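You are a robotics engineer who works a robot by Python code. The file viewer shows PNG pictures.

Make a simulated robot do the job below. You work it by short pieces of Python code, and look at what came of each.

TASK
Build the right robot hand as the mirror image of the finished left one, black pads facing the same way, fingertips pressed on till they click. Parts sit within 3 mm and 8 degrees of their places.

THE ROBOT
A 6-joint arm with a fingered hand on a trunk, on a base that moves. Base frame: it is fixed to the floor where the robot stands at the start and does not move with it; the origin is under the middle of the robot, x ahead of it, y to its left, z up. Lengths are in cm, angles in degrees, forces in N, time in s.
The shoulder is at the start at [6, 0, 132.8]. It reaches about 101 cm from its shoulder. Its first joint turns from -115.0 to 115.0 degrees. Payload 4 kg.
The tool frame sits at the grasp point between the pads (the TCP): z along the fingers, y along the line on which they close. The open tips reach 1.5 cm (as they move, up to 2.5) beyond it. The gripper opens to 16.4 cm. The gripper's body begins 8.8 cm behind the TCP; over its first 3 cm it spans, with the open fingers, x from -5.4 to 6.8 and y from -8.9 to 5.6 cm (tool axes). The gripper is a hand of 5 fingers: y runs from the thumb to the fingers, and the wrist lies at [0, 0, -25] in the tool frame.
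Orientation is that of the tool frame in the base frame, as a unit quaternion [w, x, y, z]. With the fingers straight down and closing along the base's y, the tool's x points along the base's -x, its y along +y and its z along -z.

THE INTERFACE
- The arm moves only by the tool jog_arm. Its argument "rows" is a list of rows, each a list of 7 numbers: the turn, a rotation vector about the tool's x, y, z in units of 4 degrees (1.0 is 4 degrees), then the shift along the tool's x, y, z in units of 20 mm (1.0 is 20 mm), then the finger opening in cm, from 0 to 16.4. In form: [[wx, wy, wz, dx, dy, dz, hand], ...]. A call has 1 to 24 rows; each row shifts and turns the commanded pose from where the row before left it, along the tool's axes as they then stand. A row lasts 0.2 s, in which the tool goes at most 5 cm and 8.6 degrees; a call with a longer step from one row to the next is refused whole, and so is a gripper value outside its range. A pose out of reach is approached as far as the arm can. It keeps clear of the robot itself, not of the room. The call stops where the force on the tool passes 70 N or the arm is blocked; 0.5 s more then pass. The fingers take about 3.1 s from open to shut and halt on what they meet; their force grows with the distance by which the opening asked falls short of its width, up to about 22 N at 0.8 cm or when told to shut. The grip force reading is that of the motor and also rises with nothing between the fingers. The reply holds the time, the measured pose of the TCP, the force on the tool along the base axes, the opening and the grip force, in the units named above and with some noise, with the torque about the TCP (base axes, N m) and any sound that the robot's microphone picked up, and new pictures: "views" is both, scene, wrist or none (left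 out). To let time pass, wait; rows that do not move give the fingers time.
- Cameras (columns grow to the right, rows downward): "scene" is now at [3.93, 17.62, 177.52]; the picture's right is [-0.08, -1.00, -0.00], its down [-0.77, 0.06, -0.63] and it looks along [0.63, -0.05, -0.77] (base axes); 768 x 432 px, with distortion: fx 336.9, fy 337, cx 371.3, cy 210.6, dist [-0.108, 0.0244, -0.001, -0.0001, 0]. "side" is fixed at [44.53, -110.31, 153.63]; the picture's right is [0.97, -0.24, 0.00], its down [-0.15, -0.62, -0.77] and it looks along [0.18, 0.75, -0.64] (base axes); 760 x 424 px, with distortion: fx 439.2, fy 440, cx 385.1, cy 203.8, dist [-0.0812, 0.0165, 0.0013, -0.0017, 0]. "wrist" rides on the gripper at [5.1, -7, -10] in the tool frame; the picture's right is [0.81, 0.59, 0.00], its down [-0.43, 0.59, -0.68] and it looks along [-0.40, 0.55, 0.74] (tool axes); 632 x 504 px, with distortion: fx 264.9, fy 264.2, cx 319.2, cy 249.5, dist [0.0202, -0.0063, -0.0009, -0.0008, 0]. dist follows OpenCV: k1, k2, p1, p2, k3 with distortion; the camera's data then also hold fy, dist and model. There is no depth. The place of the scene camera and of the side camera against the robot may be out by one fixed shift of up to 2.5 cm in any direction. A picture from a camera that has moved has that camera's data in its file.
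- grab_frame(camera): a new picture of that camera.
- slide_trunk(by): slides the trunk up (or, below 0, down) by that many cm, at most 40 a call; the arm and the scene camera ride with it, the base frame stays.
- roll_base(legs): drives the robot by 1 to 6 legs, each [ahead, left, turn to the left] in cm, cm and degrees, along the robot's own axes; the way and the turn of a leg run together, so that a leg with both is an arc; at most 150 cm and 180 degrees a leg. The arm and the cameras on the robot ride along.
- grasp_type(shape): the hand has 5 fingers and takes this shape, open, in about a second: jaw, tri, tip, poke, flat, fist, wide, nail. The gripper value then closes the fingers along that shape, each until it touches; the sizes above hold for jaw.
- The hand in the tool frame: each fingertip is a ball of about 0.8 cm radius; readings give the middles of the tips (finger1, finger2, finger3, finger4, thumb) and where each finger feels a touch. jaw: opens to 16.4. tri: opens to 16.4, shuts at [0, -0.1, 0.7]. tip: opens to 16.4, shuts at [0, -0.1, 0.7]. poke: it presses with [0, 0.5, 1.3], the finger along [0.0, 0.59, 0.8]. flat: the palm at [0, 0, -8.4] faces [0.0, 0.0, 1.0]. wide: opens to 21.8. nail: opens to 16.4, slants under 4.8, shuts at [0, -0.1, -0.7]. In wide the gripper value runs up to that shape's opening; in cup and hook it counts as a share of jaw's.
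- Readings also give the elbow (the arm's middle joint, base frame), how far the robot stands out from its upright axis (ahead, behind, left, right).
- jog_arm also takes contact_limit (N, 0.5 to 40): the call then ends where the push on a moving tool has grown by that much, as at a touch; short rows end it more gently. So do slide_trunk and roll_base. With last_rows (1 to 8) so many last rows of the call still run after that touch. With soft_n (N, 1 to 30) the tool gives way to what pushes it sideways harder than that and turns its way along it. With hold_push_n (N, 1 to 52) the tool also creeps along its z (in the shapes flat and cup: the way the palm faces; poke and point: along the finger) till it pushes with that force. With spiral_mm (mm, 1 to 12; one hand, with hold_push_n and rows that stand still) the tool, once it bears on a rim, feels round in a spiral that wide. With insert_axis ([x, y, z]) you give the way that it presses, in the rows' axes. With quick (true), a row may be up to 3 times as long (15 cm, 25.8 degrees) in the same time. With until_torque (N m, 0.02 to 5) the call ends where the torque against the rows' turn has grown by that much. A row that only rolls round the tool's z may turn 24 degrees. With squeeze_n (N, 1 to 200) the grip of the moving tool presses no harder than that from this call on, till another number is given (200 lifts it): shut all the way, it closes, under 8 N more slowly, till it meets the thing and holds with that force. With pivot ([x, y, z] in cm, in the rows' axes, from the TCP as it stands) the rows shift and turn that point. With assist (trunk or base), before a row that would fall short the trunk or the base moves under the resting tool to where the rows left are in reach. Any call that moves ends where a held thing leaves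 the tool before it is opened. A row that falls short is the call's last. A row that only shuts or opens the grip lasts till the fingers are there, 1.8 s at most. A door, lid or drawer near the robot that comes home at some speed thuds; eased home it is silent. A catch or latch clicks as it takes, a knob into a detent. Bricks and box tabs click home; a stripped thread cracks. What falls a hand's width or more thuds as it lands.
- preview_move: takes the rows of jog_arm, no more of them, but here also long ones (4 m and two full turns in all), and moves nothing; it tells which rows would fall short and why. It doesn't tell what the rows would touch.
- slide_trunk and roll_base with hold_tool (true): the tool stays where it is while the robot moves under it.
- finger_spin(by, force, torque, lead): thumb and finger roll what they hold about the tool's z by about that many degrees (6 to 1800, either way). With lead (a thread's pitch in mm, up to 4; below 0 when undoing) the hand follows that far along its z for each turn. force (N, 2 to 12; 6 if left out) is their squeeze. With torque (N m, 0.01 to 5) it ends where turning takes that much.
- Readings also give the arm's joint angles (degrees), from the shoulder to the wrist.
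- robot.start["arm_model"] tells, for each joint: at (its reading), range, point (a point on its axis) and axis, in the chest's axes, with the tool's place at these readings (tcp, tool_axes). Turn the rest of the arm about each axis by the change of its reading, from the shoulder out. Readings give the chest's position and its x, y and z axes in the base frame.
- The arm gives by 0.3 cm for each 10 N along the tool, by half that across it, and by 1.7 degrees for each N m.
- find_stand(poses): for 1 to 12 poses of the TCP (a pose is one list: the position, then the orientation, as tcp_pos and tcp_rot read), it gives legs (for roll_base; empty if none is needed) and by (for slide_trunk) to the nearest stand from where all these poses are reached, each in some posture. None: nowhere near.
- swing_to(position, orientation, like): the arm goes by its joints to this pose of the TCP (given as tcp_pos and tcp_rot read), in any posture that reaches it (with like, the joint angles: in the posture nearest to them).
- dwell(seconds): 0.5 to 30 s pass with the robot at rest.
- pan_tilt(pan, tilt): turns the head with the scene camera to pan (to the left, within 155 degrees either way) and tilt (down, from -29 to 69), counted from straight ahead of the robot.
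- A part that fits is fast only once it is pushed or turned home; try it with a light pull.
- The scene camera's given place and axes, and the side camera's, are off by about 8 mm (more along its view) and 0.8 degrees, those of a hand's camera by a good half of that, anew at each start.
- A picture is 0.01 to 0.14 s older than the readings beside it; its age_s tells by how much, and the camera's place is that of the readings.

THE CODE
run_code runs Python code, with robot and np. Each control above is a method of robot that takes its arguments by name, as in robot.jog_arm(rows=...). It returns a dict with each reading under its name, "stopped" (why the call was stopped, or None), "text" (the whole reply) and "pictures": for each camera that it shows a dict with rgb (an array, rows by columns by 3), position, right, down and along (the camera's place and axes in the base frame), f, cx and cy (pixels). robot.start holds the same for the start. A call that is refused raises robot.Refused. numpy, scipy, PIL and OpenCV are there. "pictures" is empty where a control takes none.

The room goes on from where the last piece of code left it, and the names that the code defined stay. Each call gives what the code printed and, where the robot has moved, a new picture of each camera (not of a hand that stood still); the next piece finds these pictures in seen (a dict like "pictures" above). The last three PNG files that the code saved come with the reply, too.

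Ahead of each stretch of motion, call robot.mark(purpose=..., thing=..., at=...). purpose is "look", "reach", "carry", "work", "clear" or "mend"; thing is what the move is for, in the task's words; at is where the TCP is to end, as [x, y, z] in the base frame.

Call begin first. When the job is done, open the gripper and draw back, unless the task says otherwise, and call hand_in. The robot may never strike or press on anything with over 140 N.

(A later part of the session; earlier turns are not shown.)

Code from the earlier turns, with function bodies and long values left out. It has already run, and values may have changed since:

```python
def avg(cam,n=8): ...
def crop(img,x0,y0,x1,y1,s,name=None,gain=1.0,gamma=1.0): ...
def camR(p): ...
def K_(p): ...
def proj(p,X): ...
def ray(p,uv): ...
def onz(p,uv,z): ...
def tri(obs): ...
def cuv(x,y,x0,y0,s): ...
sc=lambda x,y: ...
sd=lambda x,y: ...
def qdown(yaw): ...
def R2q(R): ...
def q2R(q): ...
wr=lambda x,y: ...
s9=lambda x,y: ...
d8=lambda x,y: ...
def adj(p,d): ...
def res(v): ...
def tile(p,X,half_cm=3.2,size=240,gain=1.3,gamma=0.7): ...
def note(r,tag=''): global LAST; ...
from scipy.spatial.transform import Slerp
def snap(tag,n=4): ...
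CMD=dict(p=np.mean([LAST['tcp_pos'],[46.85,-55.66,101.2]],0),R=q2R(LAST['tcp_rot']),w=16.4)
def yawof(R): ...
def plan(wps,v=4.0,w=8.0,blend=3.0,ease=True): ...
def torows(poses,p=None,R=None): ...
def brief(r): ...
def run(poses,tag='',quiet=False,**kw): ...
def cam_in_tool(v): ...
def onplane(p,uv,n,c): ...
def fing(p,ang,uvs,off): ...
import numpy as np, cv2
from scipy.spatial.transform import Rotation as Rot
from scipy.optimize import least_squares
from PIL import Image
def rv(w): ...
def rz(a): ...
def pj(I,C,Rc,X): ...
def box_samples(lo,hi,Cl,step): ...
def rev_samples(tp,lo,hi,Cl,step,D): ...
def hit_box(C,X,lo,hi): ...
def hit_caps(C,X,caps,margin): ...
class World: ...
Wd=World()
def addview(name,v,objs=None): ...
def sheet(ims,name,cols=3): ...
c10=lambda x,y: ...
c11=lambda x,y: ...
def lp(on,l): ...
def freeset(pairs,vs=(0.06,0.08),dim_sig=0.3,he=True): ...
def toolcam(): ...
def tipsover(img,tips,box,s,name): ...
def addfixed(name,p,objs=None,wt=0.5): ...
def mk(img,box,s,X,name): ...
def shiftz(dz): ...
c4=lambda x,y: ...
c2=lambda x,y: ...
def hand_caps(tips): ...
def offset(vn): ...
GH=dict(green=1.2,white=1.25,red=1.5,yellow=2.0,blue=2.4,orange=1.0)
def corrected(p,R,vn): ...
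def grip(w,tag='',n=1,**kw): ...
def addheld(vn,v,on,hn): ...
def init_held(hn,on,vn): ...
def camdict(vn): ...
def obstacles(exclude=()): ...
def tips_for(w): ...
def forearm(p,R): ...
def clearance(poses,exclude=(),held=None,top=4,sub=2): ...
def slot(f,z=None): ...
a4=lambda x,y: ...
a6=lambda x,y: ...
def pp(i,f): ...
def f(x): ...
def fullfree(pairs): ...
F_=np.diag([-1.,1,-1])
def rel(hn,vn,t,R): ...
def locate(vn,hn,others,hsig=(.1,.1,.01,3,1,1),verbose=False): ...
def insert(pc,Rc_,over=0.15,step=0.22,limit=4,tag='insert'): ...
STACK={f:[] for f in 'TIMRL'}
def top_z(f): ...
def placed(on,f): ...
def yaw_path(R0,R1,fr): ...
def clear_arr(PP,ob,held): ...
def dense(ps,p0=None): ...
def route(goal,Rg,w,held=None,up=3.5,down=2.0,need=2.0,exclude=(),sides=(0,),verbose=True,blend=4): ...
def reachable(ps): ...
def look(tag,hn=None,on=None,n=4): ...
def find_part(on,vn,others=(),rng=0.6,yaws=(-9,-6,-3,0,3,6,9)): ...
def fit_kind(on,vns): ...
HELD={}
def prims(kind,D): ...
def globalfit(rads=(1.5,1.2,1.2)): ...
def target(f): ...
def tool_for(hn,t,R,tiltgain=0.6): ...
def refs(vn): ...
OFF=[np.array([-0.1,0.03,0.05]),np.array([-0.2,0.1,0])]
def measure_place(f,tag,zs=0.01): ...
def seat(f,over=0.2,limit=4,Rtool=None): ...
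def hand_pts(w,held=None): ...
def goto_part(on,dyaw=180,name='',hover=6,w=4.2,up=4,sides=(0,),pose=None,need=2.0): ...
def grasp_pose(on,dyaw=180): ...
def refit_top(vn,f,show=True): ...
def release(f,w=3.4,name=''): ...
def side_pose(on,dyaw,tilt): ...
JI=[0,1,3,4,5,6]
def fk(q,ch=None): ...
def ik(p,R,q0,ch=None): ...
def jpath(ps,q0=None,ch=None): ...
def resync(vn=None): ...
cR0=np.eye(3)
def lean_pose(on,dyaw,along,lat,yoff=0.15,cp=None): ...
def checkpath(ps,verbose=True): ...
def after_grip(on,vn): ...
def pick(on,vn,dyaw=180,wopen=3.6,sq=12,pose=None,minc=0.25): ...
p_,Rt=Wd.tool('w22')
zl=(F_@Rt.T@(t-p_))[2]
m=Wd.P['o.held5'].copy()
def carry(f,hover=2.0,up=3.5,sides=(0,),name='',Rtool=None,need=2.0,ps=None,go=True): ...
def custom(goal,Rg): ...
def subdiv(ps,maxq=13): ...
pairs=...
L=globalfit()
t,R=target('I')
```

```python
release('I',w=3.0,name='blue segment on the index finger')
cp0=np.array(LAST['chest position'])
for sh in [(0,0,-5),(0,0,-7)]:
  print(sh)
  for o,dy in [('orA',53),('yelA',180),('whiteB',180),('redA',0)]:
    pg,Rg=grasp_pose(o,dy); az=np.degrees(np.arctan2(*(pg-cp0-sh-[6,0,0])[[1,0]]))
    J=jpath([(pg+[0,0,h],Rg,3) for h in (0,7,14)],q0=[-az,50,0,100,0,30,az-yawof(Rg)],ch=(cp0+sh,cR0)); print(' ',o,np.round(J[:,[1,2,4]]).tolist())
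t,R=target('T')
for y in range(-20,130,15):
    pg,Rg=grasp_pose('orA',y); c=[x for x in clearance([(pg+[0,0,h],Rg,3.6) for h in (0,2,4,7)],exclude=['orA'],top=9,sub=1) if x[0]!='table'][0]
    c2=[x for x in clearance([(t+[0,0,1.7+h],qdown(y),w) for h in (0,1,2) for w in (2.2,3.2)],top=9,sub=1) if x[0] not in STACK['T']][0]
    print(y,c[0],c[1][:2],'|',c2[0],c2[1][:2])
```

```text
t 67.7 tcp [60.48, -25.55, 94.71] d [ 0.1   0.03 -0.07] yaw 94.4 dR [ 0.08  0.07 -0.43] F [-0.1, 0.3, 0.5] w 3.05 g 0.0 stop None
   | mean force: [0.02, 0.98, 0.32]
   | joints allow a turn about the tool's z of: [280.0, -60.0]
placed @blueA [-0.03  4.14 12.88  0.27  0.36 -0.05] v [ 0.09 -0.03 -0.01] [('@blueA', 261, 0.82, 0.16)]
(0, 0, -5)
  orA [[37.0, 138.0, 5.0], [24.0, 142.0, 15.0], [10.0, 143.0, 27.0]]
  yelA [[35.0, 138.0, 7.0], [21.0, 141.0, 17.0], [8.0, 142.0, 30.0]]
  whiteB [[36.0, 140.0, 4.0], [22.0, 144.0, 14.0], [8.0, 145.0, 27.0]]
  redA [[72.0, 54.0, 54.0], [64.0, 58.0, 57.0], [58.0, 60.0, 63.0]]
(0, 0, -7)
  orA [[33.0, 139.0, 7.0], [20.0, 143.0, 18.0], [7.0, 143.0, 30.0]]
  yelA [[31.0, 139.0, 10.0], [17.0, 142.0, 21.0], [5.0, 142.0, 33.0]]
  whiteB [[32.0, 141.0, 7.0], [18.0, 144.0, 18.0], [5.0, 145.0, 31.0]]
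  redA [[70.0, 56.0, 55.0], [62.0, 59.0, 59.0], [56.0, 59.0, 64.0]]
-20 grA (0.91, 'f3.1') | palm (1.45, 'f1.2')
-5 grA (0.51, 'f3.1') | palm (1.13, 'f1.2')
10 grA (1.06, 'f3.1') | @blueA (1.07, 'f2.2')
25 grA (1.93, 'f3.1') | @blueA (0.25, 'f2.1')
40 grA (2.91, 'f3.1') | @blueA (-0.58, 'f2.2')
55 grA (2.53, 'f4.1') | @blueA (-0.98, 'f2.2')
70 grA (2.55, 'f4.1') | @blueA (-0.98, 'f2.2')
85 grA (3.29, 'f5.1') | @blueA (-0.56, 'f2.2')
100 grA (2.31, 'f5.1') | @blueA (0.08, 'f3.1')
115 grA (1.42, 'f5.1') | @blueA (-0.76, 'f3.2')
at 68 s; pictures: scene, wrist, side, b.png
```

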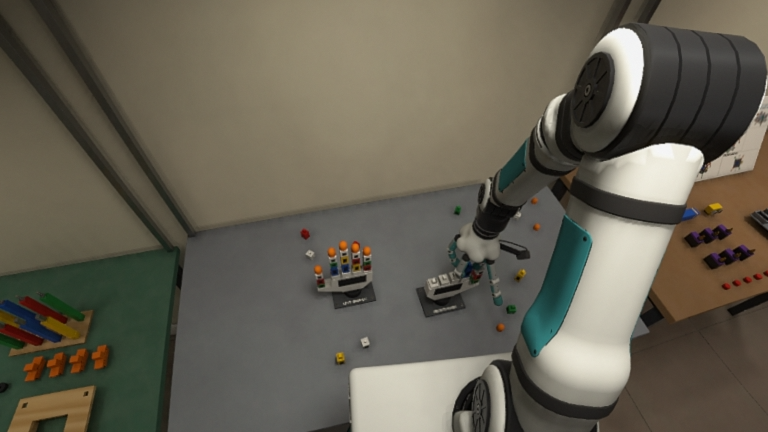

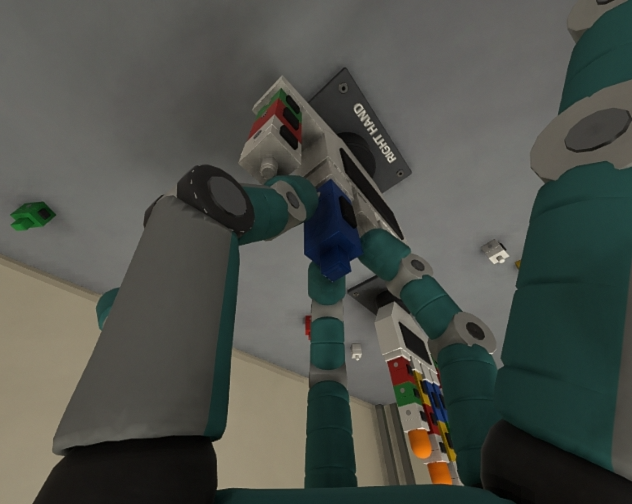

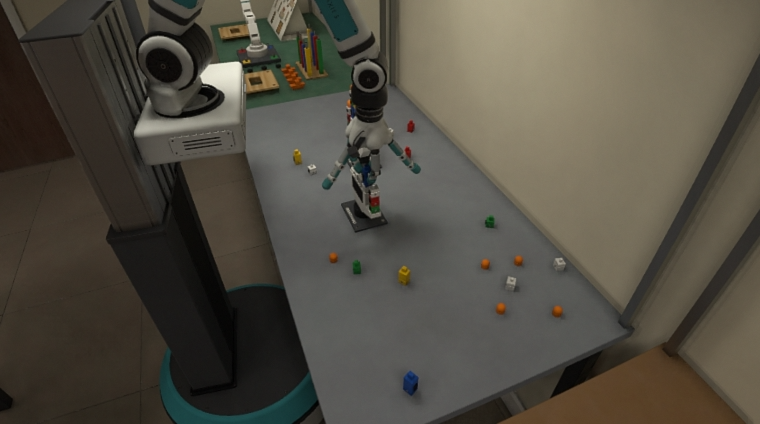

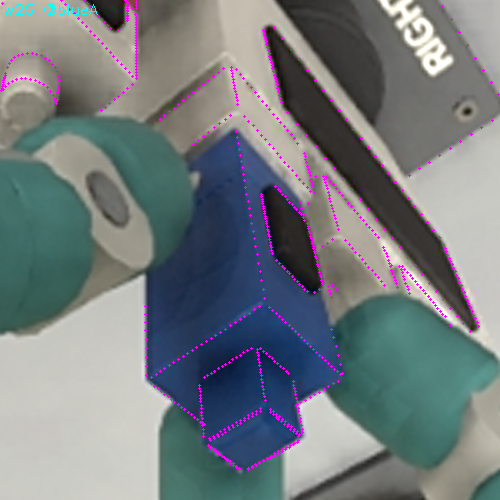

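```python
print(LAST['fingertips'])
GH['orange']=1.0
pg,Rg=grasp_pose('orA',40)
ps=subdiv(route(pg+[0,0,12],Rg,4.0,up=4,down=0.5))
if route.margin>-0.4 and checkpath(ps):
    robot.mark(purpose='reach',thing='orange fingertip for the thumb',at=[round(float(x),1) for x in pg])
    r=run(ps,'to orA'); z0=r['trunk travel left (down, up)'][0]
    r=note(robot.slide_trunk(by=-6),'trunk'); CMD['p']=CMD['p']+[0,0,-6]; brief(r); print(resync()[0],CMD['p'],r['joint angles'])
    vn=look('hover orA'); print(locate(vn,None,['palm','grA','yelB']),np.round(Wd.P['v.'+vn],2)); find_part('orA',vn)
    sheet([Wd.show(vn,['orA'],size=450,gain=1.3,draw=d) for d in (0,1)],'a.png',2)
```

```text
[[10.72, -3.47, -0.59], [1.33, 1.88, 0.54], [-1.45, 1.86, 0.64], [-10.7, -3.53, -0.61], [0.07, -2.24, 0.73]]
route 10 rows, margin 0.10 (0.04, '@blueA', 'f3.2', np.int64(0)) ends 0.04 6.33 [ 59.1 -26.8 100.3] [ 54.9 -30.7 100.3]
joints end [ 37.  23. 142.   0.  15. -77.] min|q5| 14.7 max step [4. 5. 2. 1. 4. 5.]  0.0
t 70.3 tcp [49.27, -35.9, 91.74] d [-0.07 -0.02  0.12] yaw 39.9 dR [ 0.05  0.1  -0.05] F [0.0, 0.7, 0.1] w 3.99 g 0.1 stop None
   | joints allow a turn about the tool's z of: [250.0, -90.0]
t 71.6 tcp [49.24, -35.86, 85.71] d [-0.1   0.02  0.09] yaw 39.9 dR [ 0.05  0.1  -0.05] F [0.4, -0.5, 0.5] w 3.99 g 0.0 stop None
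[ 49.28896259 -35.92515141  85.59315567] [ 49.34124162 -35.87986722  85.61688706] [36.7, 23.4, 0.0, 141.9, -0.2, 14.9, -76.6]
[('w26', 'palm', 46, 0.57, 0.44), ('w26', 'grA', 126, 0.69, 0.3)] [ 0.05 -0.02 -0.07 -0.07  0.02  0.07]
orA [ 49.36 -35.91   0.  ] moved [ 0.01 -0.03  0.  ] [('w26', 'orA', 69, 0.99, 0.08)]
at 72 s; pictures: scene, wrist, side, a.png
```

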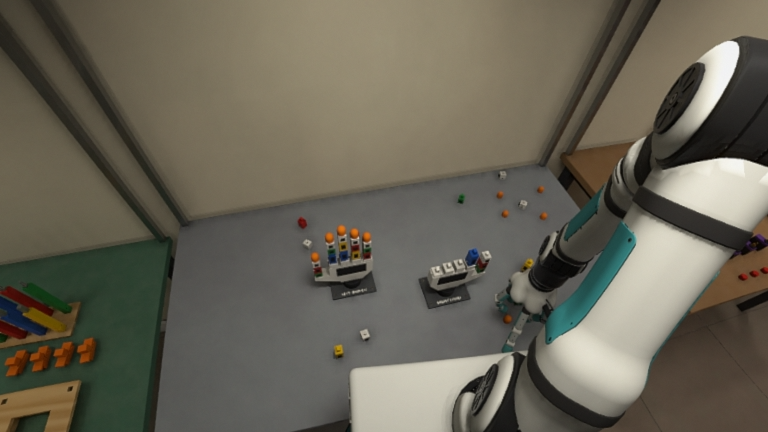

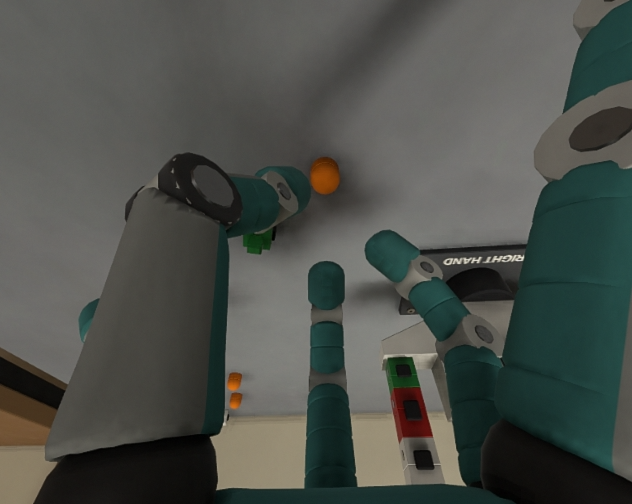

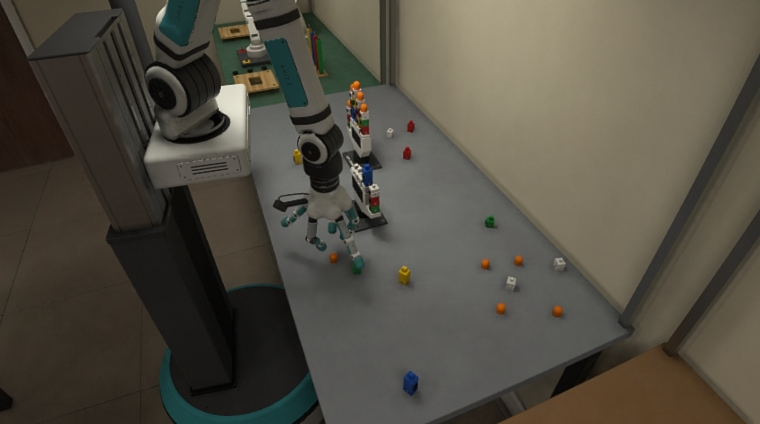

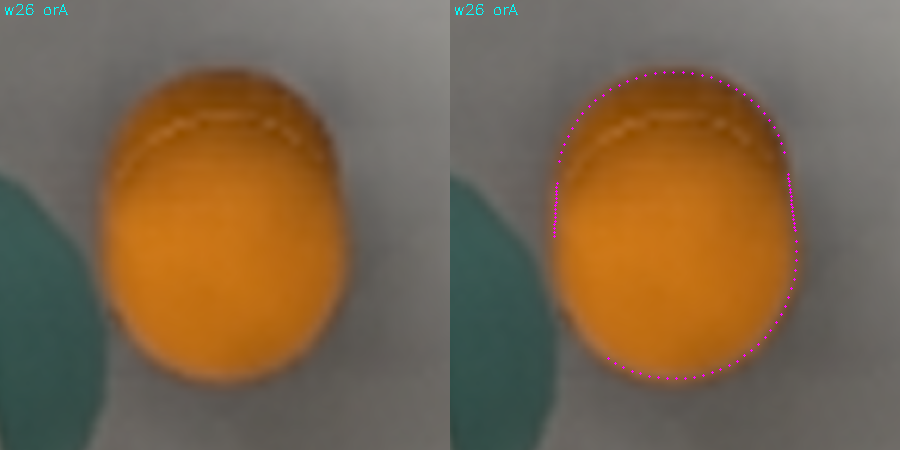

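```python
GH['orange']=0.95
hn=pick('orA',vn,dyaw=40,wopen=3.4,sq=16)
def tip_tool(yaw):
    o=Wd.P['o.'+HELD['hn']]; m=HELD['prior']; tl=m[4:6]+(o[4:6]-m[4:6])*0.3
    return qdown(yaw)@F_@rv([tl[0],tl[1],0]).T@F_
if hn and LAST['width']>1.3:
    vn=carry('T',name='orange fingertip onto the thumb',Rtool=tip_tool(5),hover=1.8)
```

```text
down clearance ('grA', (2.86, 'f3.1', 5))
joints end [ 37.  36. 138.   2.   6. -79.] min|q5| 5.5 max step [0. 3. 1. 0. 2. 1.]  0.0
t 73.9 tcp [49.23, -35.99, 79.81] d [-0.16 -0.07  0.28] yaw 39.9 dR [-0.01  0.2  -0.09] F [-0.1, 0.7, 3.5] w 1.87 g 0.1 stop None
   | mean force: [-0.03, 0.53, 3.1]
   | touch: [-, [0.95, 1.38, 1.62], [-1.07, 1.38, 1.69], -, [-0.14, -1.81, 1.67]]
   | joints allow a turn about the tool's z of: [250.0, -100.0]
expected [ 0.02  0.01 -1.7  50.04  0.02  0.01] held [ 0.    0.14 -1.68 50.04 -0.58  1.16] [('w27', 'held6', 71, 0.87, 0.18)]
route 10 rows, margin 0.10 (1.13, '@whiteC', 'held', np.int64(9)) ends -0.09 1.13 [ 55.1 -32.8  98.8] [ 59.4 -30.4  98.8]
seat clearance [('@whiteC', 0.26, 'f3.2', 0), ('@blueA', 1.21, 'f2.2', 0), ('@redC', 1.63, 'f2.2', 0)]
joints end [ 19.  13. 131.  -0.  36. -24.] min|q5| 7.6 max step [4. 6. 4. 1. 6. 9.]  0.0
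t 76.4 tcp [60.79, -29.79, 96.39] d [ 0.08 -0.19  0.09] yaw 5.2 dR [ 0.06  0.35 -0.11] F [0.3, -0.3, 0.4] w 1.49 g 16.6 stop None
   | touch: [-, [0.65, 0.85, 0.6], [-0.51, 0.76, 0.64], -, [0.15, -0.89, 0.62]]
   | joints allow a turn about the tool's z of: [190.0, -150.0]
w28 v [-0.02 -0.   -0.02 -0.05 -0.08 -0.14] held [-0.01  0.19 -1.67 50.04 -1.83  1.69] REL (array([-0.1 ,  0.23,  1.84]), array([ -2.8,   0.9, 137.1])) [('palm', 366, 0.72, 0.23), ('@grB', 63, 0.89, 0.18), ('@redC', 129, 0.82, 0.2), ('@whiteC', 166, 0.8, 0.25), ('@blueA', 259, 0.28, 0.49), ('held6', 44, 0.98, 0.17)]
at 76 s; pictures: scene, wrist, side, b.png, a.png
```

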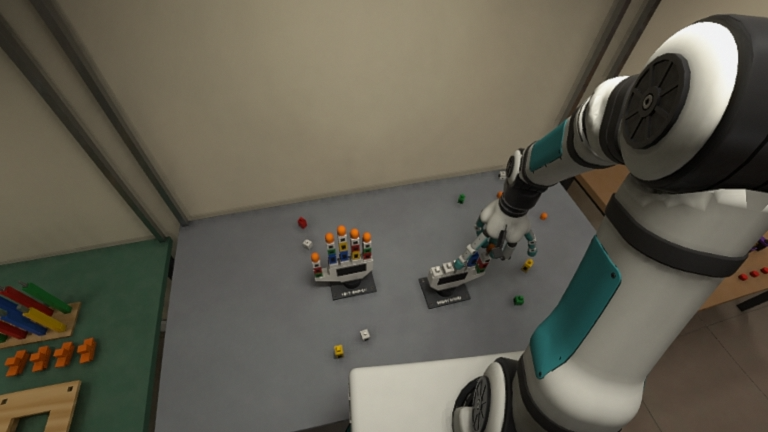

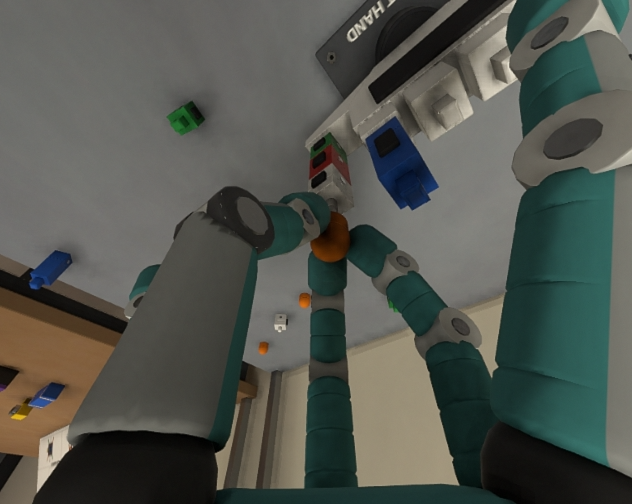

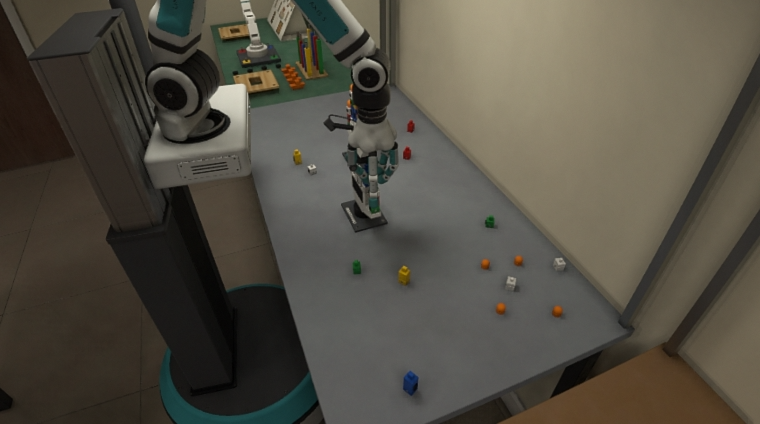

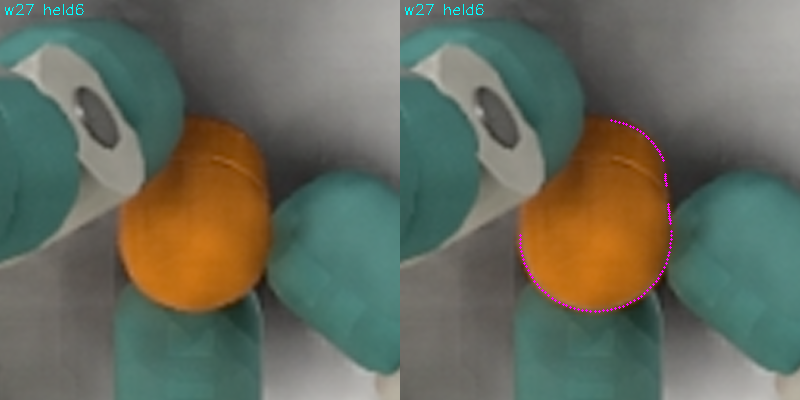

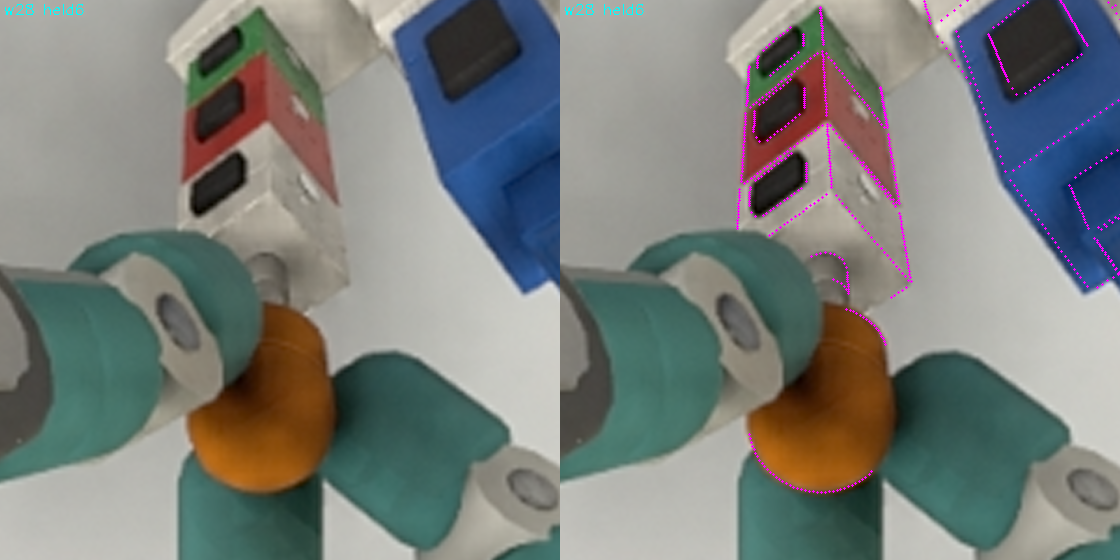

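```python
print(LAST['fingertips'])
Wd.coarse('w28','@blueA',0.25,(-2,0,2),0.04)
pairs+=[('w28',o) for o in ['palm','@grB','@redC','@whiteC','@blueA','grA']]+[('w26',o) for o in ['orA','grA']]+[('w24',o) for o in ['palm','@whiteC','@redC','grC']]
L=globalfit((2,1.5,1.2,1.2)); print([l for l in L if l[0]=='w28' or l[1]=='@blueA'],[np.round(Wd.P['o.'+o],2) for o in STACK['T']+STACK['I']])
m=Wd.P['o.held6'].copy(); m[4:]=0
for zs in (0.01,0.15):
    L=Wd.fit([('w28','held6')],{'o.held6':(m,[.3,.3,zs,0,3,3])},rads=(2.5,2,1.5,1.2),margin=-0.05,verbose=False); print(L,np.round(Wd.P['o.held6'],2),np.round(Wd.sd['o.held6'],2),rel('held6','w28',*target('T')))
T=np.array(LAST['fingertips'])[[1,2,4],:2]; s_=least_squares(lambda x:np.linalg.norm(T-x[:2],axis=1)-x[2],[0,0,1.5]); print('finger circle',s_.x)
sheet([Wd.show('w28',['held6','@whiteC'],size=600,half=48,centre=(330,220),gain=1.7,draw=d) for d in (0,1)],'a.png',2)
```

```text
[[9.14, -3.0, 0.49], [0.96, 1.36, 0.61], [-0.94, 1.22, 0.6], [-8.93, -2.85, 0.51], [0.01, -1.26, 0.67]]
he [-0.59  0.13  0.95  0.13  0.04 -0.05] zt [77.91] palm [ 59.66 -21.33   0.   188.04   0.     0.  ]
{'D': 1.98, 'W': 1.78, 'Hgreen': 2.05, 'Hred': 2.72, 'Hyellow': 3.53, 'Hblue': 4.38, 'Hwhite': 2.23, 'pD': 0.96, 'pW': 0.8, 'pH': 1.11, 'wD': 0.68, 'wH': 0.69, 'oD': 1.87, 'oH': 2.1, 'oR': 0.9, 'zT': 7.76, 'zI': 12.93, 'zM': 13.32, 'zR': 12.91, 'zL': 12.12, 'zP': 11.25, 'ch': -0.0, 'cH': 0.0}
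[('w25', '@blueA', 294, 0.8, 0.18), ('w28', 'palm', 362, 0.78, 0.2), ('w28', '@grB', 81, 0.83, 0.17), ('w28', '@redC', 130, 0.85, 0.17), ('w28', '@whiteC', 170, 0.83, 0.2), ('w28', '@blueA', 278, 0.85, 0.13), ('w28', 'grA', 120, 0.85, 0.17)] [array([-0.04,  8.22,  7.71, -0.02,  0.1 , -0.27]), array([-0.05,  8.23,  9.85,  0.37, -0.18, -0.25]), array([-0.06,  8.26, 12.63, -0.11,  0.34,  0.08]), array([ 0.  ,  4.2 , 12.95,  0.49,  0.02,  0.09])]
[('w28', 'held6', 67, 0.99, 0.16)] [-0.02  0.12 -1.67 50.04 -3.67  1.9 ] [0.01 0.03 0.01 0.   1.76 0.91] (array([-0.05,  0.22,  1.86]), array([ -5.2,   0.4, 137.1]))
[('w28', 'held6', 70, 0.99, 0.08)] [-0.05  0.06 -1.57 50.04 -2.28  0.41] [0.02 0.04 0.05 0.   1.83 1.19] (array([0.01, 0.19, 1.96]), array([ -2.9,  -0.8, 137.1]))
finger circle [0.09083736 0.19292157 1.45516864]
at 76 s; pictures: a.png
```

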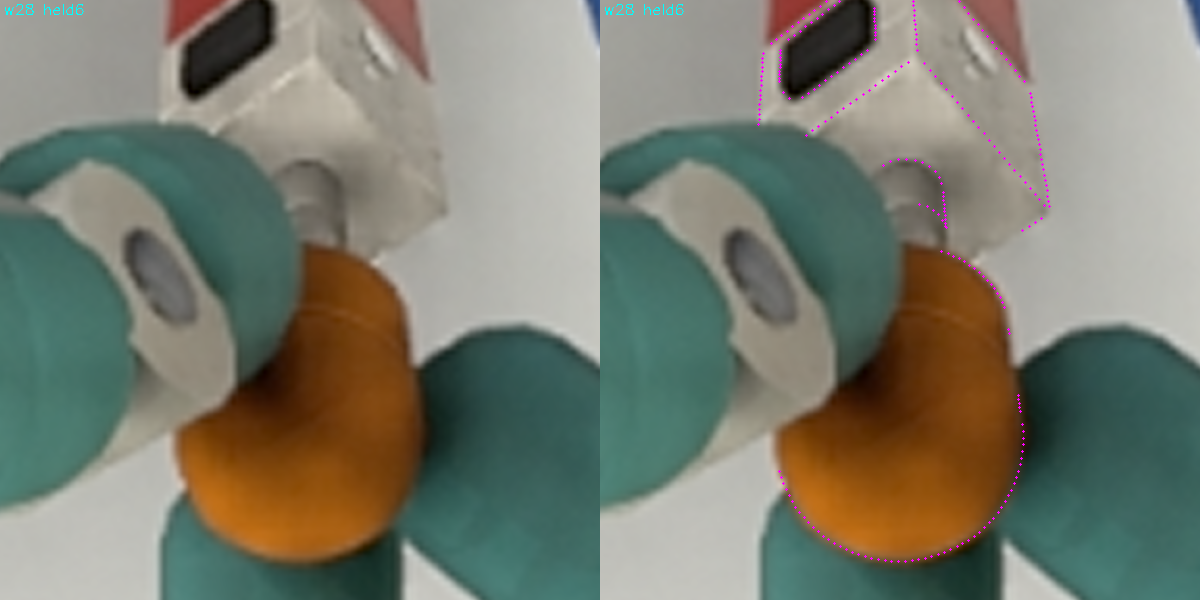

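```python
Wd.P['o.held6'][:]=[-0.04,0.10,-1.62,50,-2,0.7]
def tip_down(f,yaw,limit=4,tg=0.5):
    hn=HELD['hn']; vn=HELD['vn']; t,R=target(f); o=Wd.P['o.'+hn]; Rt=qdown(yaw)@F_@rv([o[4]*tg,o[5]*tg,0]).T@F_; pt=t-Rt@F_@o[:3]
    pc,Rc_=corrected(pt,Rt,vn); dp,dr=offset(vn); h=CMD['p'][2]-pc[2]; HELD.update(pc=pc,Rc=Rc_,dp=dp)
    hs=[x for x in (h-0.25,) if x>1.25]+[x for x in [1.15,0.95,0.78,0.62,0.46,0.3,0.15,0.0,-0.15] if x<h-0.05]
    r=run([(pc+[0,0,x],Rc_,0) for x in hs],'tip down',contact_limit=limit); return tip_look(f,r)
def tip_look(f,r,zs=0.06):
    hn=HELD['hn']; vn=look('tip',hn); locate(vn,None,refs(vn)); HELD['vn']=vn
    L=Wd.fit([(vn,hn)],{'o.'+hn:(None,[.2,.2,zs,0,2,2])},rads=(2.5,2,1.5,1.2),margin=-0.05,verbose=False)
    t,R=target(f); e=rel(hn,vn,t,R); print(vn,np.round(Wd.P['o.'+hn],2),'REL',e,L,'tool z over seat %.2f'%(Wd.tool(vn)[0][2]-HELD['dp'][2]-HELD['pc'][2]))
    if r['stopped']: CMD.update(p=np.r_[HELD['pc'][:2],Wd.tool(vn)[0][2]-HELD['dp'][2]-0.03*max(r['contact_force'][2],0)],R=HELD['Rc'])
    sheet([Wd.show(vn,[hn,STACK[f][-1]],size=500,half=48,centre=(330,220),gain=1.7,draw=d) for d in (0,1)],'a.png',2); return e
e=tip_down('T',5)
```

```text
t 78.5 tcp [60.6, -29.49, 94.83] d [-0.02 -0.08  0.59] yaw 4.9 dR [-0.17  0.35 -0.28] F [-0.3, -1.1, 0.6] w 1.54 g 16.5 stop stopped in row 8: the force on the tool changed by as much as was asked; the commanded pose now lies on the row's line, as far along as the tool got
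   | touch: [-, [0.65, 0.75, 0.61], [-0.49, 0.79, 0.45], -, [0.08, -0.96, 0.57]]
   | joints allow a turn about the tool's z of: [190.0, -140.0]
   | stopped in row 8: the force on the tool changed by as much as was asked; the commanded pose now lies on the row's line, as far along as the tool got
w29 [-0.05  0.09 -1.58 50.   -2.87  1.28] REL (array([ 0.11, -0.15,  0.55]), array([ -2.7,   0.2, 137.1])) [('w29', 'held6', 70, 0.96, 0.18)] tool z over seat 0.50
at 79 s; pictures: scene, wrist, side, a.png
```

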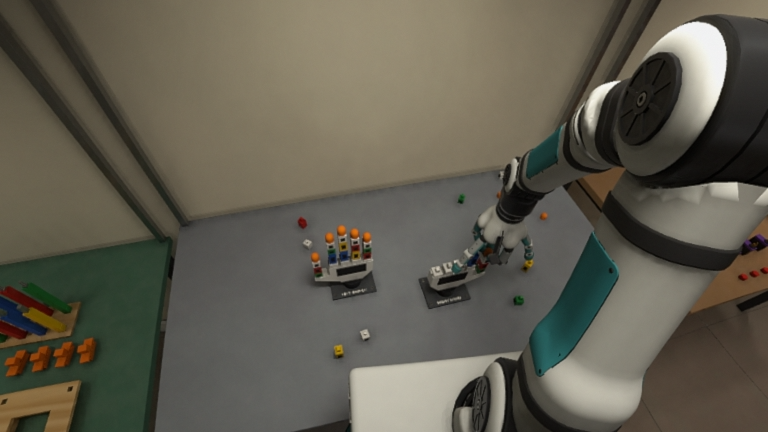

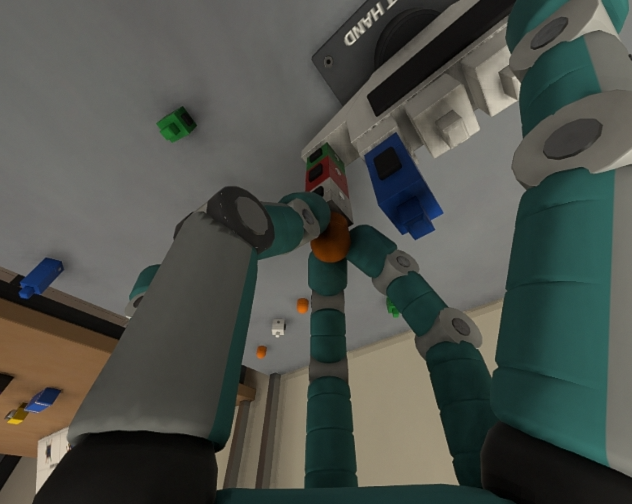

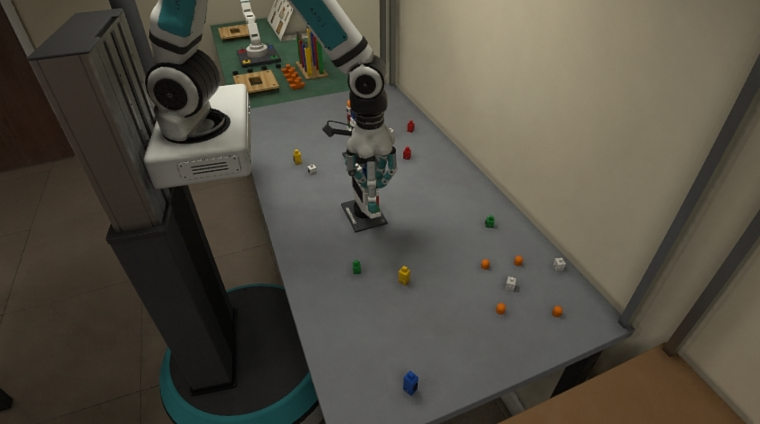

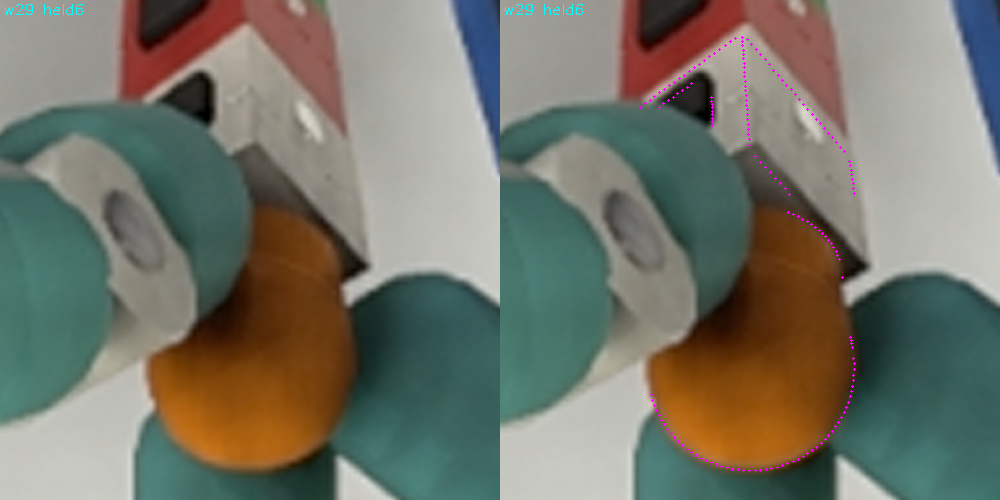

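```python
def stack_fit(vn,f,commit=False):
    old={o:Wd.P['o.'+o].copy() for o in STACK[f]}; fr={'v.'+vn:(np.zeros(6),[.1]*3+[.07]*3)}
    for o in STACK[f]: fr['o.'+o]=(None,(.12,.12,.01,2,1,1))
    L=Wd.fit([(vn,o) for o in refs(vn)],fr,rads=(3,2.5,1.5,1.2),verbose=False,margin=0.1)
    print([(o,np.round(Wd.P['o.'+o]-old[o],2)) for o in old],[l[1:] for l in L if l[1][0] in '@p'],'v',np.round(Wd.P['v.'+vn],2),offset(vn))
    print('rel to stack as it leans',rel(HELD['hn'],vn,*target(f))); im=Wd.show(vn,[HELD['hn']]+STACK[f],size=700,half=65,centre=(335,205),gain=1.7)
    if not commit:
        for o in old: Wd.P['o.'+o][:]=old[o]
    print('rel to stack at rest',rel(HELD['hn'],vn,*target(f))); Image.fromarray(im).save('a.png')
stack_fit('w29','T')
```

```text
[('@grB', array([ 0.  , -0.  , -0.  , -0.08, -0.09,  0.27])), ('@redC', array([ 0.07, -0.07, -0.  , -1.11, -0.24, -0.25])), ('@whiteC', array([ 0.08, -0.12, -0.  ,  0.08, -0.25,  0.1 ]))] [('palm', 393, 0.78, 0.25), ('@grB', 67, 0.93, 0.08), ('@redC', 133, 0.87, 0.09), ('@whiteC', 97, 0.86, 0.12), ('@blueA', 341, 0.9, 0.21)] v [-0.04  0.06 -0.    0.03  0.    0.02] (array([0.04033582, 0.08880636, 0.05215018]), array([0.04426722, 0.03295136, 0.13730333]))
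rel to stack as it leans (array([ 0.02, -0.04,  0.54]), array([ -2.7,   0.2, 137. ]))
rel to stack at rest (array([ 0.1 , -0.15,  0.54]), array([ -2.7,   0.2, 137.1]))
at 79 s; pictures: a.png
```

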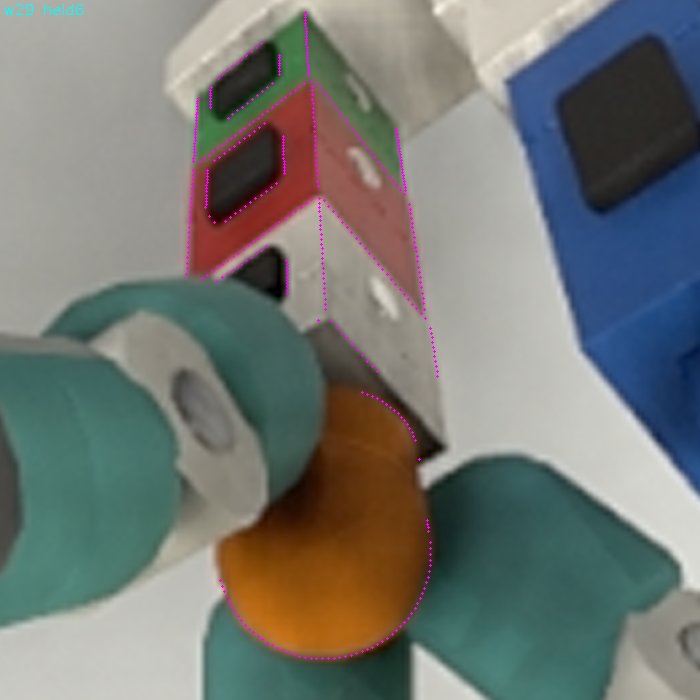

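```python
def tip_press(f,e,limit=18,extra=0.55,step=0.13,recentre=0.7):
    R=Wd.pose('palm')[1]; d=-R@np.r_[e[0][:2],0]*recentre; HELD['pc']=HELD['pc']+d; p0=CMD['p']+d; tot=e[0][2]+extra; n=int(np.ceil(tot/step))
    robot.mark(purpose='work',thing='press the orange fingertip on till it clicks',at=[round(float(x),1) for x in p0-[0,0,e[0][2]]])
    r=run([(p0-[0,0,tot*i/n],CMD['R'],0) for i in range(1,n+1)],'press',contact_limit=limit); return tip_look(f,r,zs=0.15)
e=tip_press('T',e)
```

```text
t 80.9 tcp [60.71, -29.59, 94.22] d [-0.   -0.09  0.45] yaw 5.1 dR [-0.07 -0.05 -0.12] F [-0.1, 1.7, 12.0] w 1.64 g 15.7 stop None
   | touch: [-, [0.77, 0.74, 0.85], [-0.54, 0.74, 0.54], -, [0.07, -0.96, 0.6]]
   | joints allow a turn about the tool's z of: [190.0, -150.0]
   | heard: snap
w30 [-0.1   0.02 -1.43 50.   -2.56  1.33] REL (array([ 0.02, -0.08,  0.12]), array([ -1.8,   0.5, 137.1])) [('w30', 'held6', 73, 0.96, 0.19)] tool z over seat -0.07
at 81 s; pictures: scene, wrist, side, a.png
```

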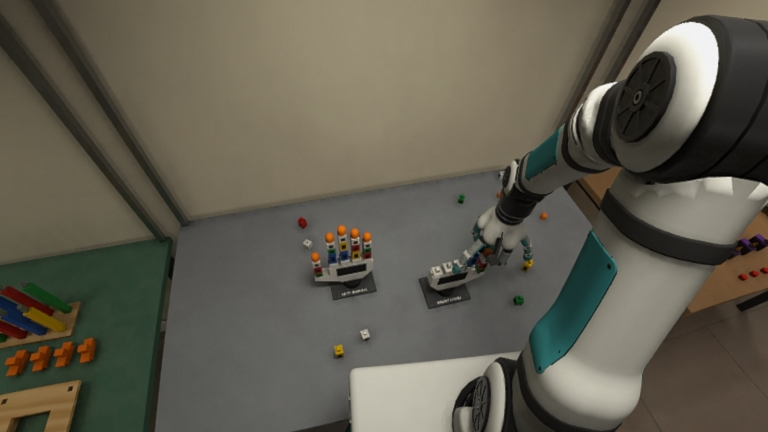

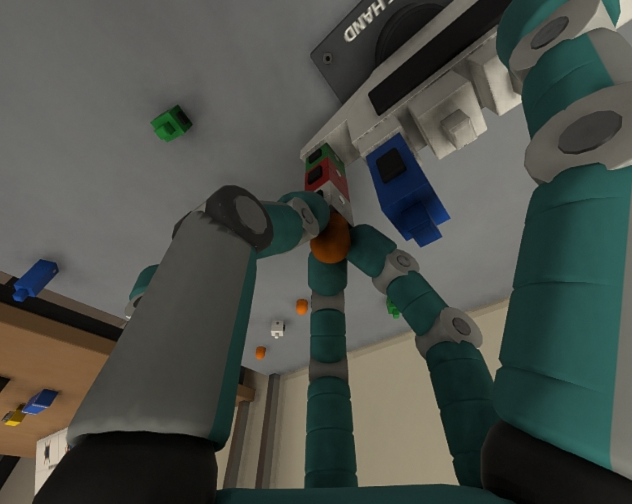

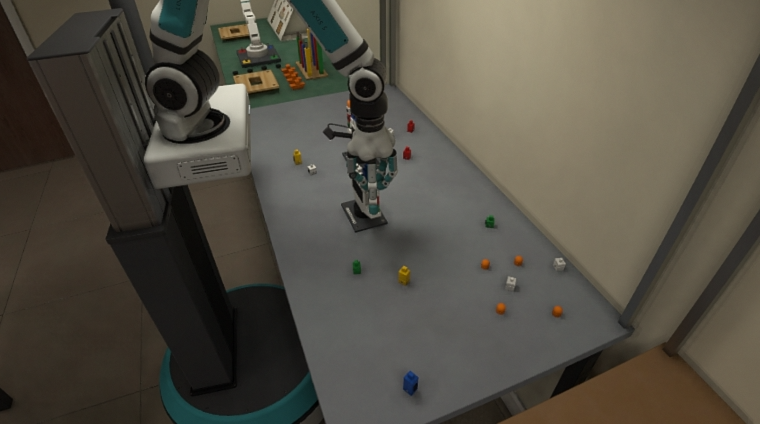

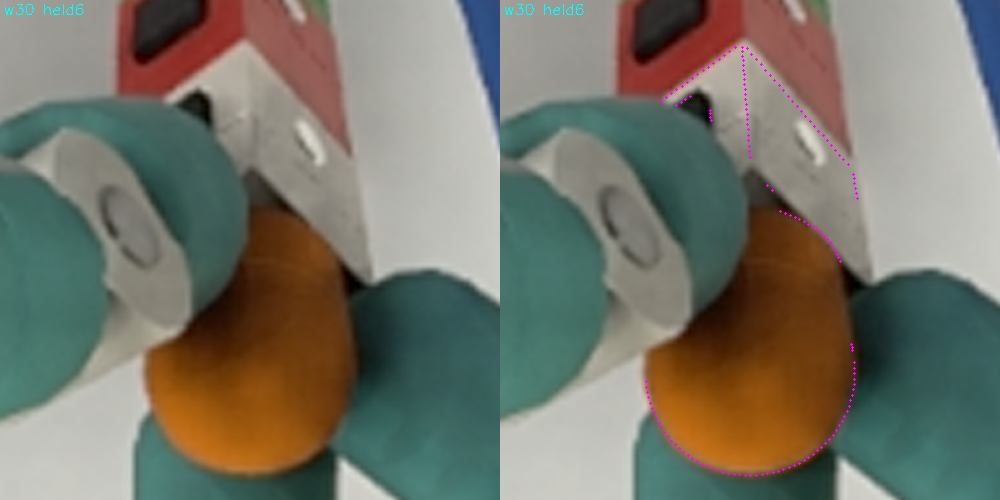

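```python
zs_=Wd.tool(HELD['vn'])[0][2]-HELD['dp'][2]; print(zs_,CMD['p'])
robot.mark(purpose='work',thing='light pull on the thumb fingertip',at=[round(float(x),1) for x in np.r_[CMD['p'][:2],zs_+0.35]])
r=run([(np.r_[CMD['p'][:2],z],CMD['R'],0) for z in (zs_-0.1,zs_+0.15,zs_+0.35)],'pull',contact_limit=30)
e=tip_look('T',r,zs=0.1); vn=HELD['vn']
old=Wd.P['o.@whiteC'].copy()
best=[]
for dz in np.arange(0,0.45,0.05):
    Wd.P['o.@whiteC'][:]=old+[0,0,dz,0,0,0]; L=Wd.fit([(vn,'@whiteC')],{'o.@whiteC':(None,(.05,.05,.001,1,.3,.3))},rads=(1.5,1.2),verbose=False,margin=0.1); print(round(dz,2),L[0][2:],np.round(Wd.P['o.@whiteC']-old,2)[:2])
Wd.P['o.@whiteC'][:]=old
sheet([Wd.show(v_,['@whiteC'],size=560,half=45,centre=(330,205),gain=1.7,draw=False) for v_ in ('w30',vn)],'a.png',2)
s_=avg('side',4); crop(s_['avg'],345,160,405,230,12,'b.png',1.3,0.8)
```

```text
94.31785738257553 [ 60.71141623 -29.49868506  93.77151239]
t 81.9 tcp [60.64, -29.49, 94.82] d [-0.07  0.01  0.15] yaw 5.0 dR [-0.16  0.18 -0.2 ] F [-0.1, 0.4, -0.8] w 1.56 g 16.0 stop None
   | touch: [-, [0.74, 0.82, 0.57], [-0.46, 0.68, 0.5], -, [0.11, -0.93, 0.55]]
   | joints allow a turn about the tool's z of: [190.0, -140.0]
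w31 [-0.09  0.02 -1.48 50.   -2.36  0.06] REL (array([ 0.03, -0.11,  0.54]), array([ -1.4,  -1.1, 137.1])) [('w31', 'held6', 74, 0.92, 0.13)] tool z over seat 0.40
0.0 (92, 0.76, 0.15) [ 0.03 -0.03]
0.05 (91, 0.63, 0.2) [ 0.05 -0.02]
0.1 (82, 0.88, 0.13) [-0.06  0.04]
0.15 (81, 0.9, 0.08) [-0.03  0.03]
0.2 (81, 0.9, 0.08) [-0.01  0.01]
0.25 (80, 0.88, 0.1) [ 0.01 -0.  ]
0.3 (80, 0.86, 0.12) [ 0.03 -0.02]
0.35 (80, 0.88, 0.15) [ 0.06 -0.03]
0.4 (80, 0.86, 0.11) [ 0.08 -0.05]
at 82 s; pictures: scene, wrist, side, a.png, b.png
```

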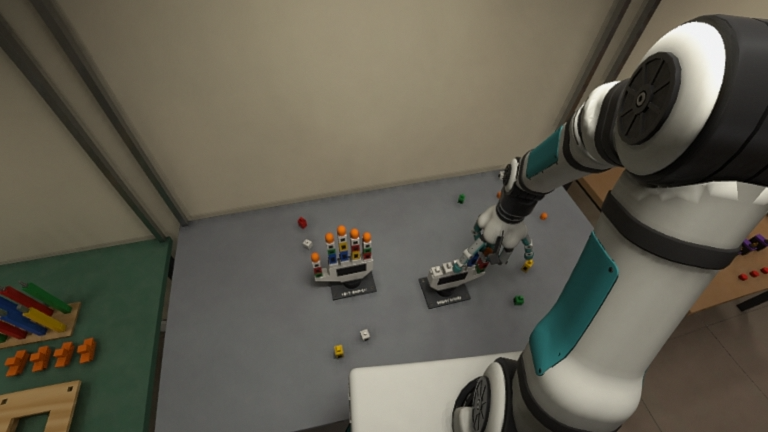

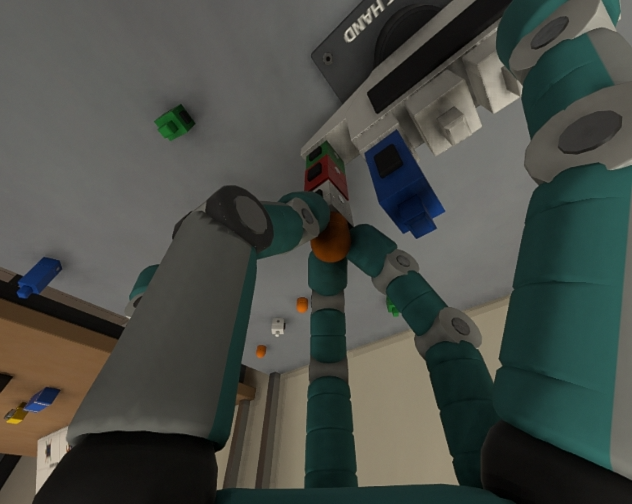

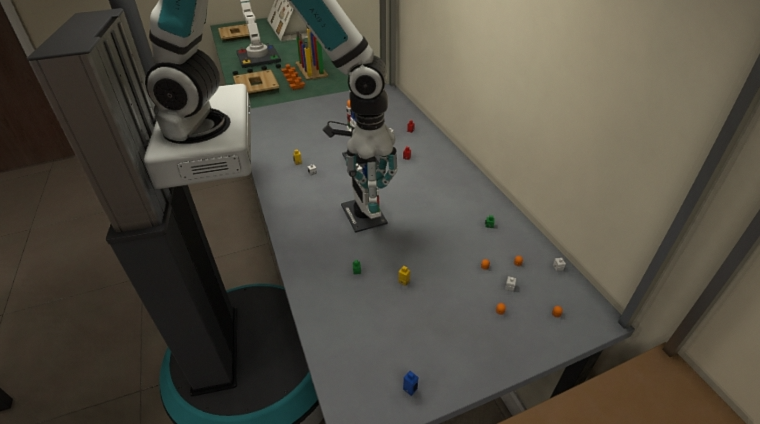

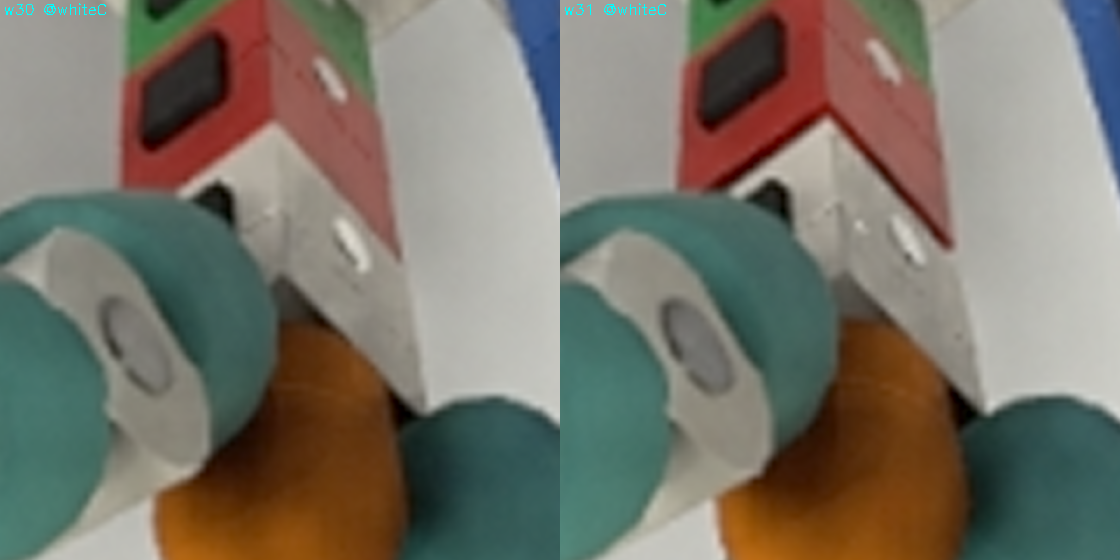

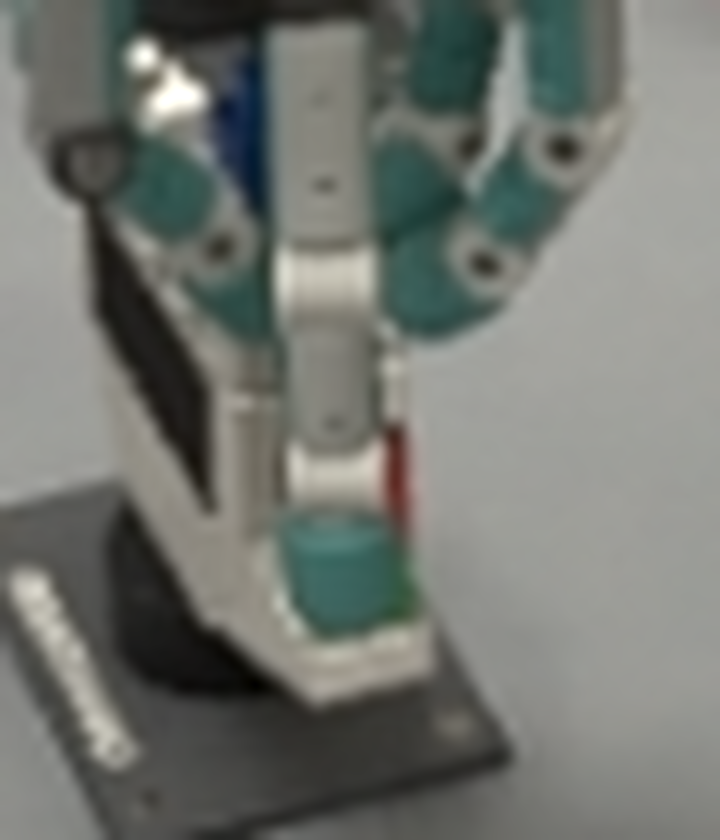

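```python
def tip_setdown(f,zseat,d=(0,0)):
    R=Wd.pose('palm')[1]; p=CMD['p']+R@np.r_[d,0]
    r=run([(np.r_[p[:2],z],CMD['R'],0) for z in (zseat+0.15,zseat,zseat-0.1)],'set down'); return r
robot.mark(purpose='work',thing='seat the thumb fingertip again after the pull',at=[round(float(x),1) for x in np.r_[CMD['p'][:2],zs_]])
tip_setdown('T',zs_,(0,0.05))
vn=release('T',w=3.2,name='finished thumb')
for o,dys in [('redB',(180,0)),('redA',(180,0)),('yelB',(180,)),('yelA',(180,)),('grA',(180,)),('whiteA',(180,0)),('whiteB',(180,0)),('blueB',(180,0)),('grC',(180,))]:
    for dy in dys:
        pg,Rg=grasp_pose(o,dy); c=[x for x in clearance([(pg+[0,0,h],Rg,3.8) for h in (0,2,4,7)],exclude=[o],top=9,sub=1) if x[0]!='table'][:2]; print(o,round(yawof(Rg)),[(x[0],)+x[1][:2] for x in c])
```

```text
t 83.0 tcp [60.78, -29.54, 94.32] d [0.06 0.01 0.1 ] yaw 5.0 dR [-0.08  0.11 -0.2 ] F [0.0, 0.5, 1.7] w 1.56 g 16.4 stop None
   | touch: [-, [0.71, 0.89, 0.63], [-0.51, 0.68, 0.48], -, [0.08, -0.91, 0.58]]
   | joints allow a turn about the tool's z of: [190.0, -140.0]
t 84.5 tcp [60.76, -29.66, 94.3] d [ 0.04 -0.11  0.08] yaw 5.0 dR [-0.16  0.18 -0.2 ] F [0.2, 0.6, -0.4] w 3.32 g 0.0 stop None
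   | mean force: [-0.29, -0.02, 0.84]
   | joints allow a turn about the tool's z of: [190.0, -140.0]
placed @orA [-0.05  8.26 14.93  0.   -0.12 -0.19] v [ 0.02  0.02 -0.  ] [('@grB', 73, 0.89, 0.08), ('@redC', 118, 0.86, 0.17), ('@whiteC', 92, 0.74, 0.08), ('@orA', 95, 0.94, 0.18)]
redB -31 [('redA', 3.55, 'f1.2'), ('whiteA', 3.65, 'f1.2')]
redB 149 [('left', 5.25, 'f2.1'), ('wall', 6.15, 'f4.2')]
redA -125 [('wall', -3.49, 'cam'), ('whiteA', 1.89, 'f3.1')]
redA 55 [('wall', 2.01, 'f3.0'), ('whiteA', 3.83, 'f5.1')]
yelB -51 [('@orA', 3.68, 'cam'), ('@whiteC', 3.73, 'cam')]
yelA 2 [('whiteB', 2.96, 'f3.1'), ('left', 10.4, 'f2.1')]
grA -97 [('@orA', 0.4, 'cam'), ('@whiteC', 0.44, 'cam')]
whiteA -125 [('redA', 3.28, 'f1.1'), ('wall', 4.21, 'cam')]
whiteA 55 [('left', 1.01, 'cam'), ('redA', 1.42, 'f3.1')]
whiteB 7 [('yelA', 1.16, 'f1.1'), ('left', 7.15, 'f2.1')]
whiteB -173 [('yelA', 2.39, 'f3.1'), ('left', 4.14, 'cam')]
blueB 123 [('orD', 13.18, 'f4.2'), ('yelB', 18.06, 'f3.0')]
blueB -57 [('yelB', 13.7, 'f1.2'), ('orD', 14.73, 'f1.2')]
grC -26 [('orB', 2.68, 'f4.2'), ('wall', 3.42, 'f2.0')]
at 84 s; pictures: scene, wrist, side, b.png
```

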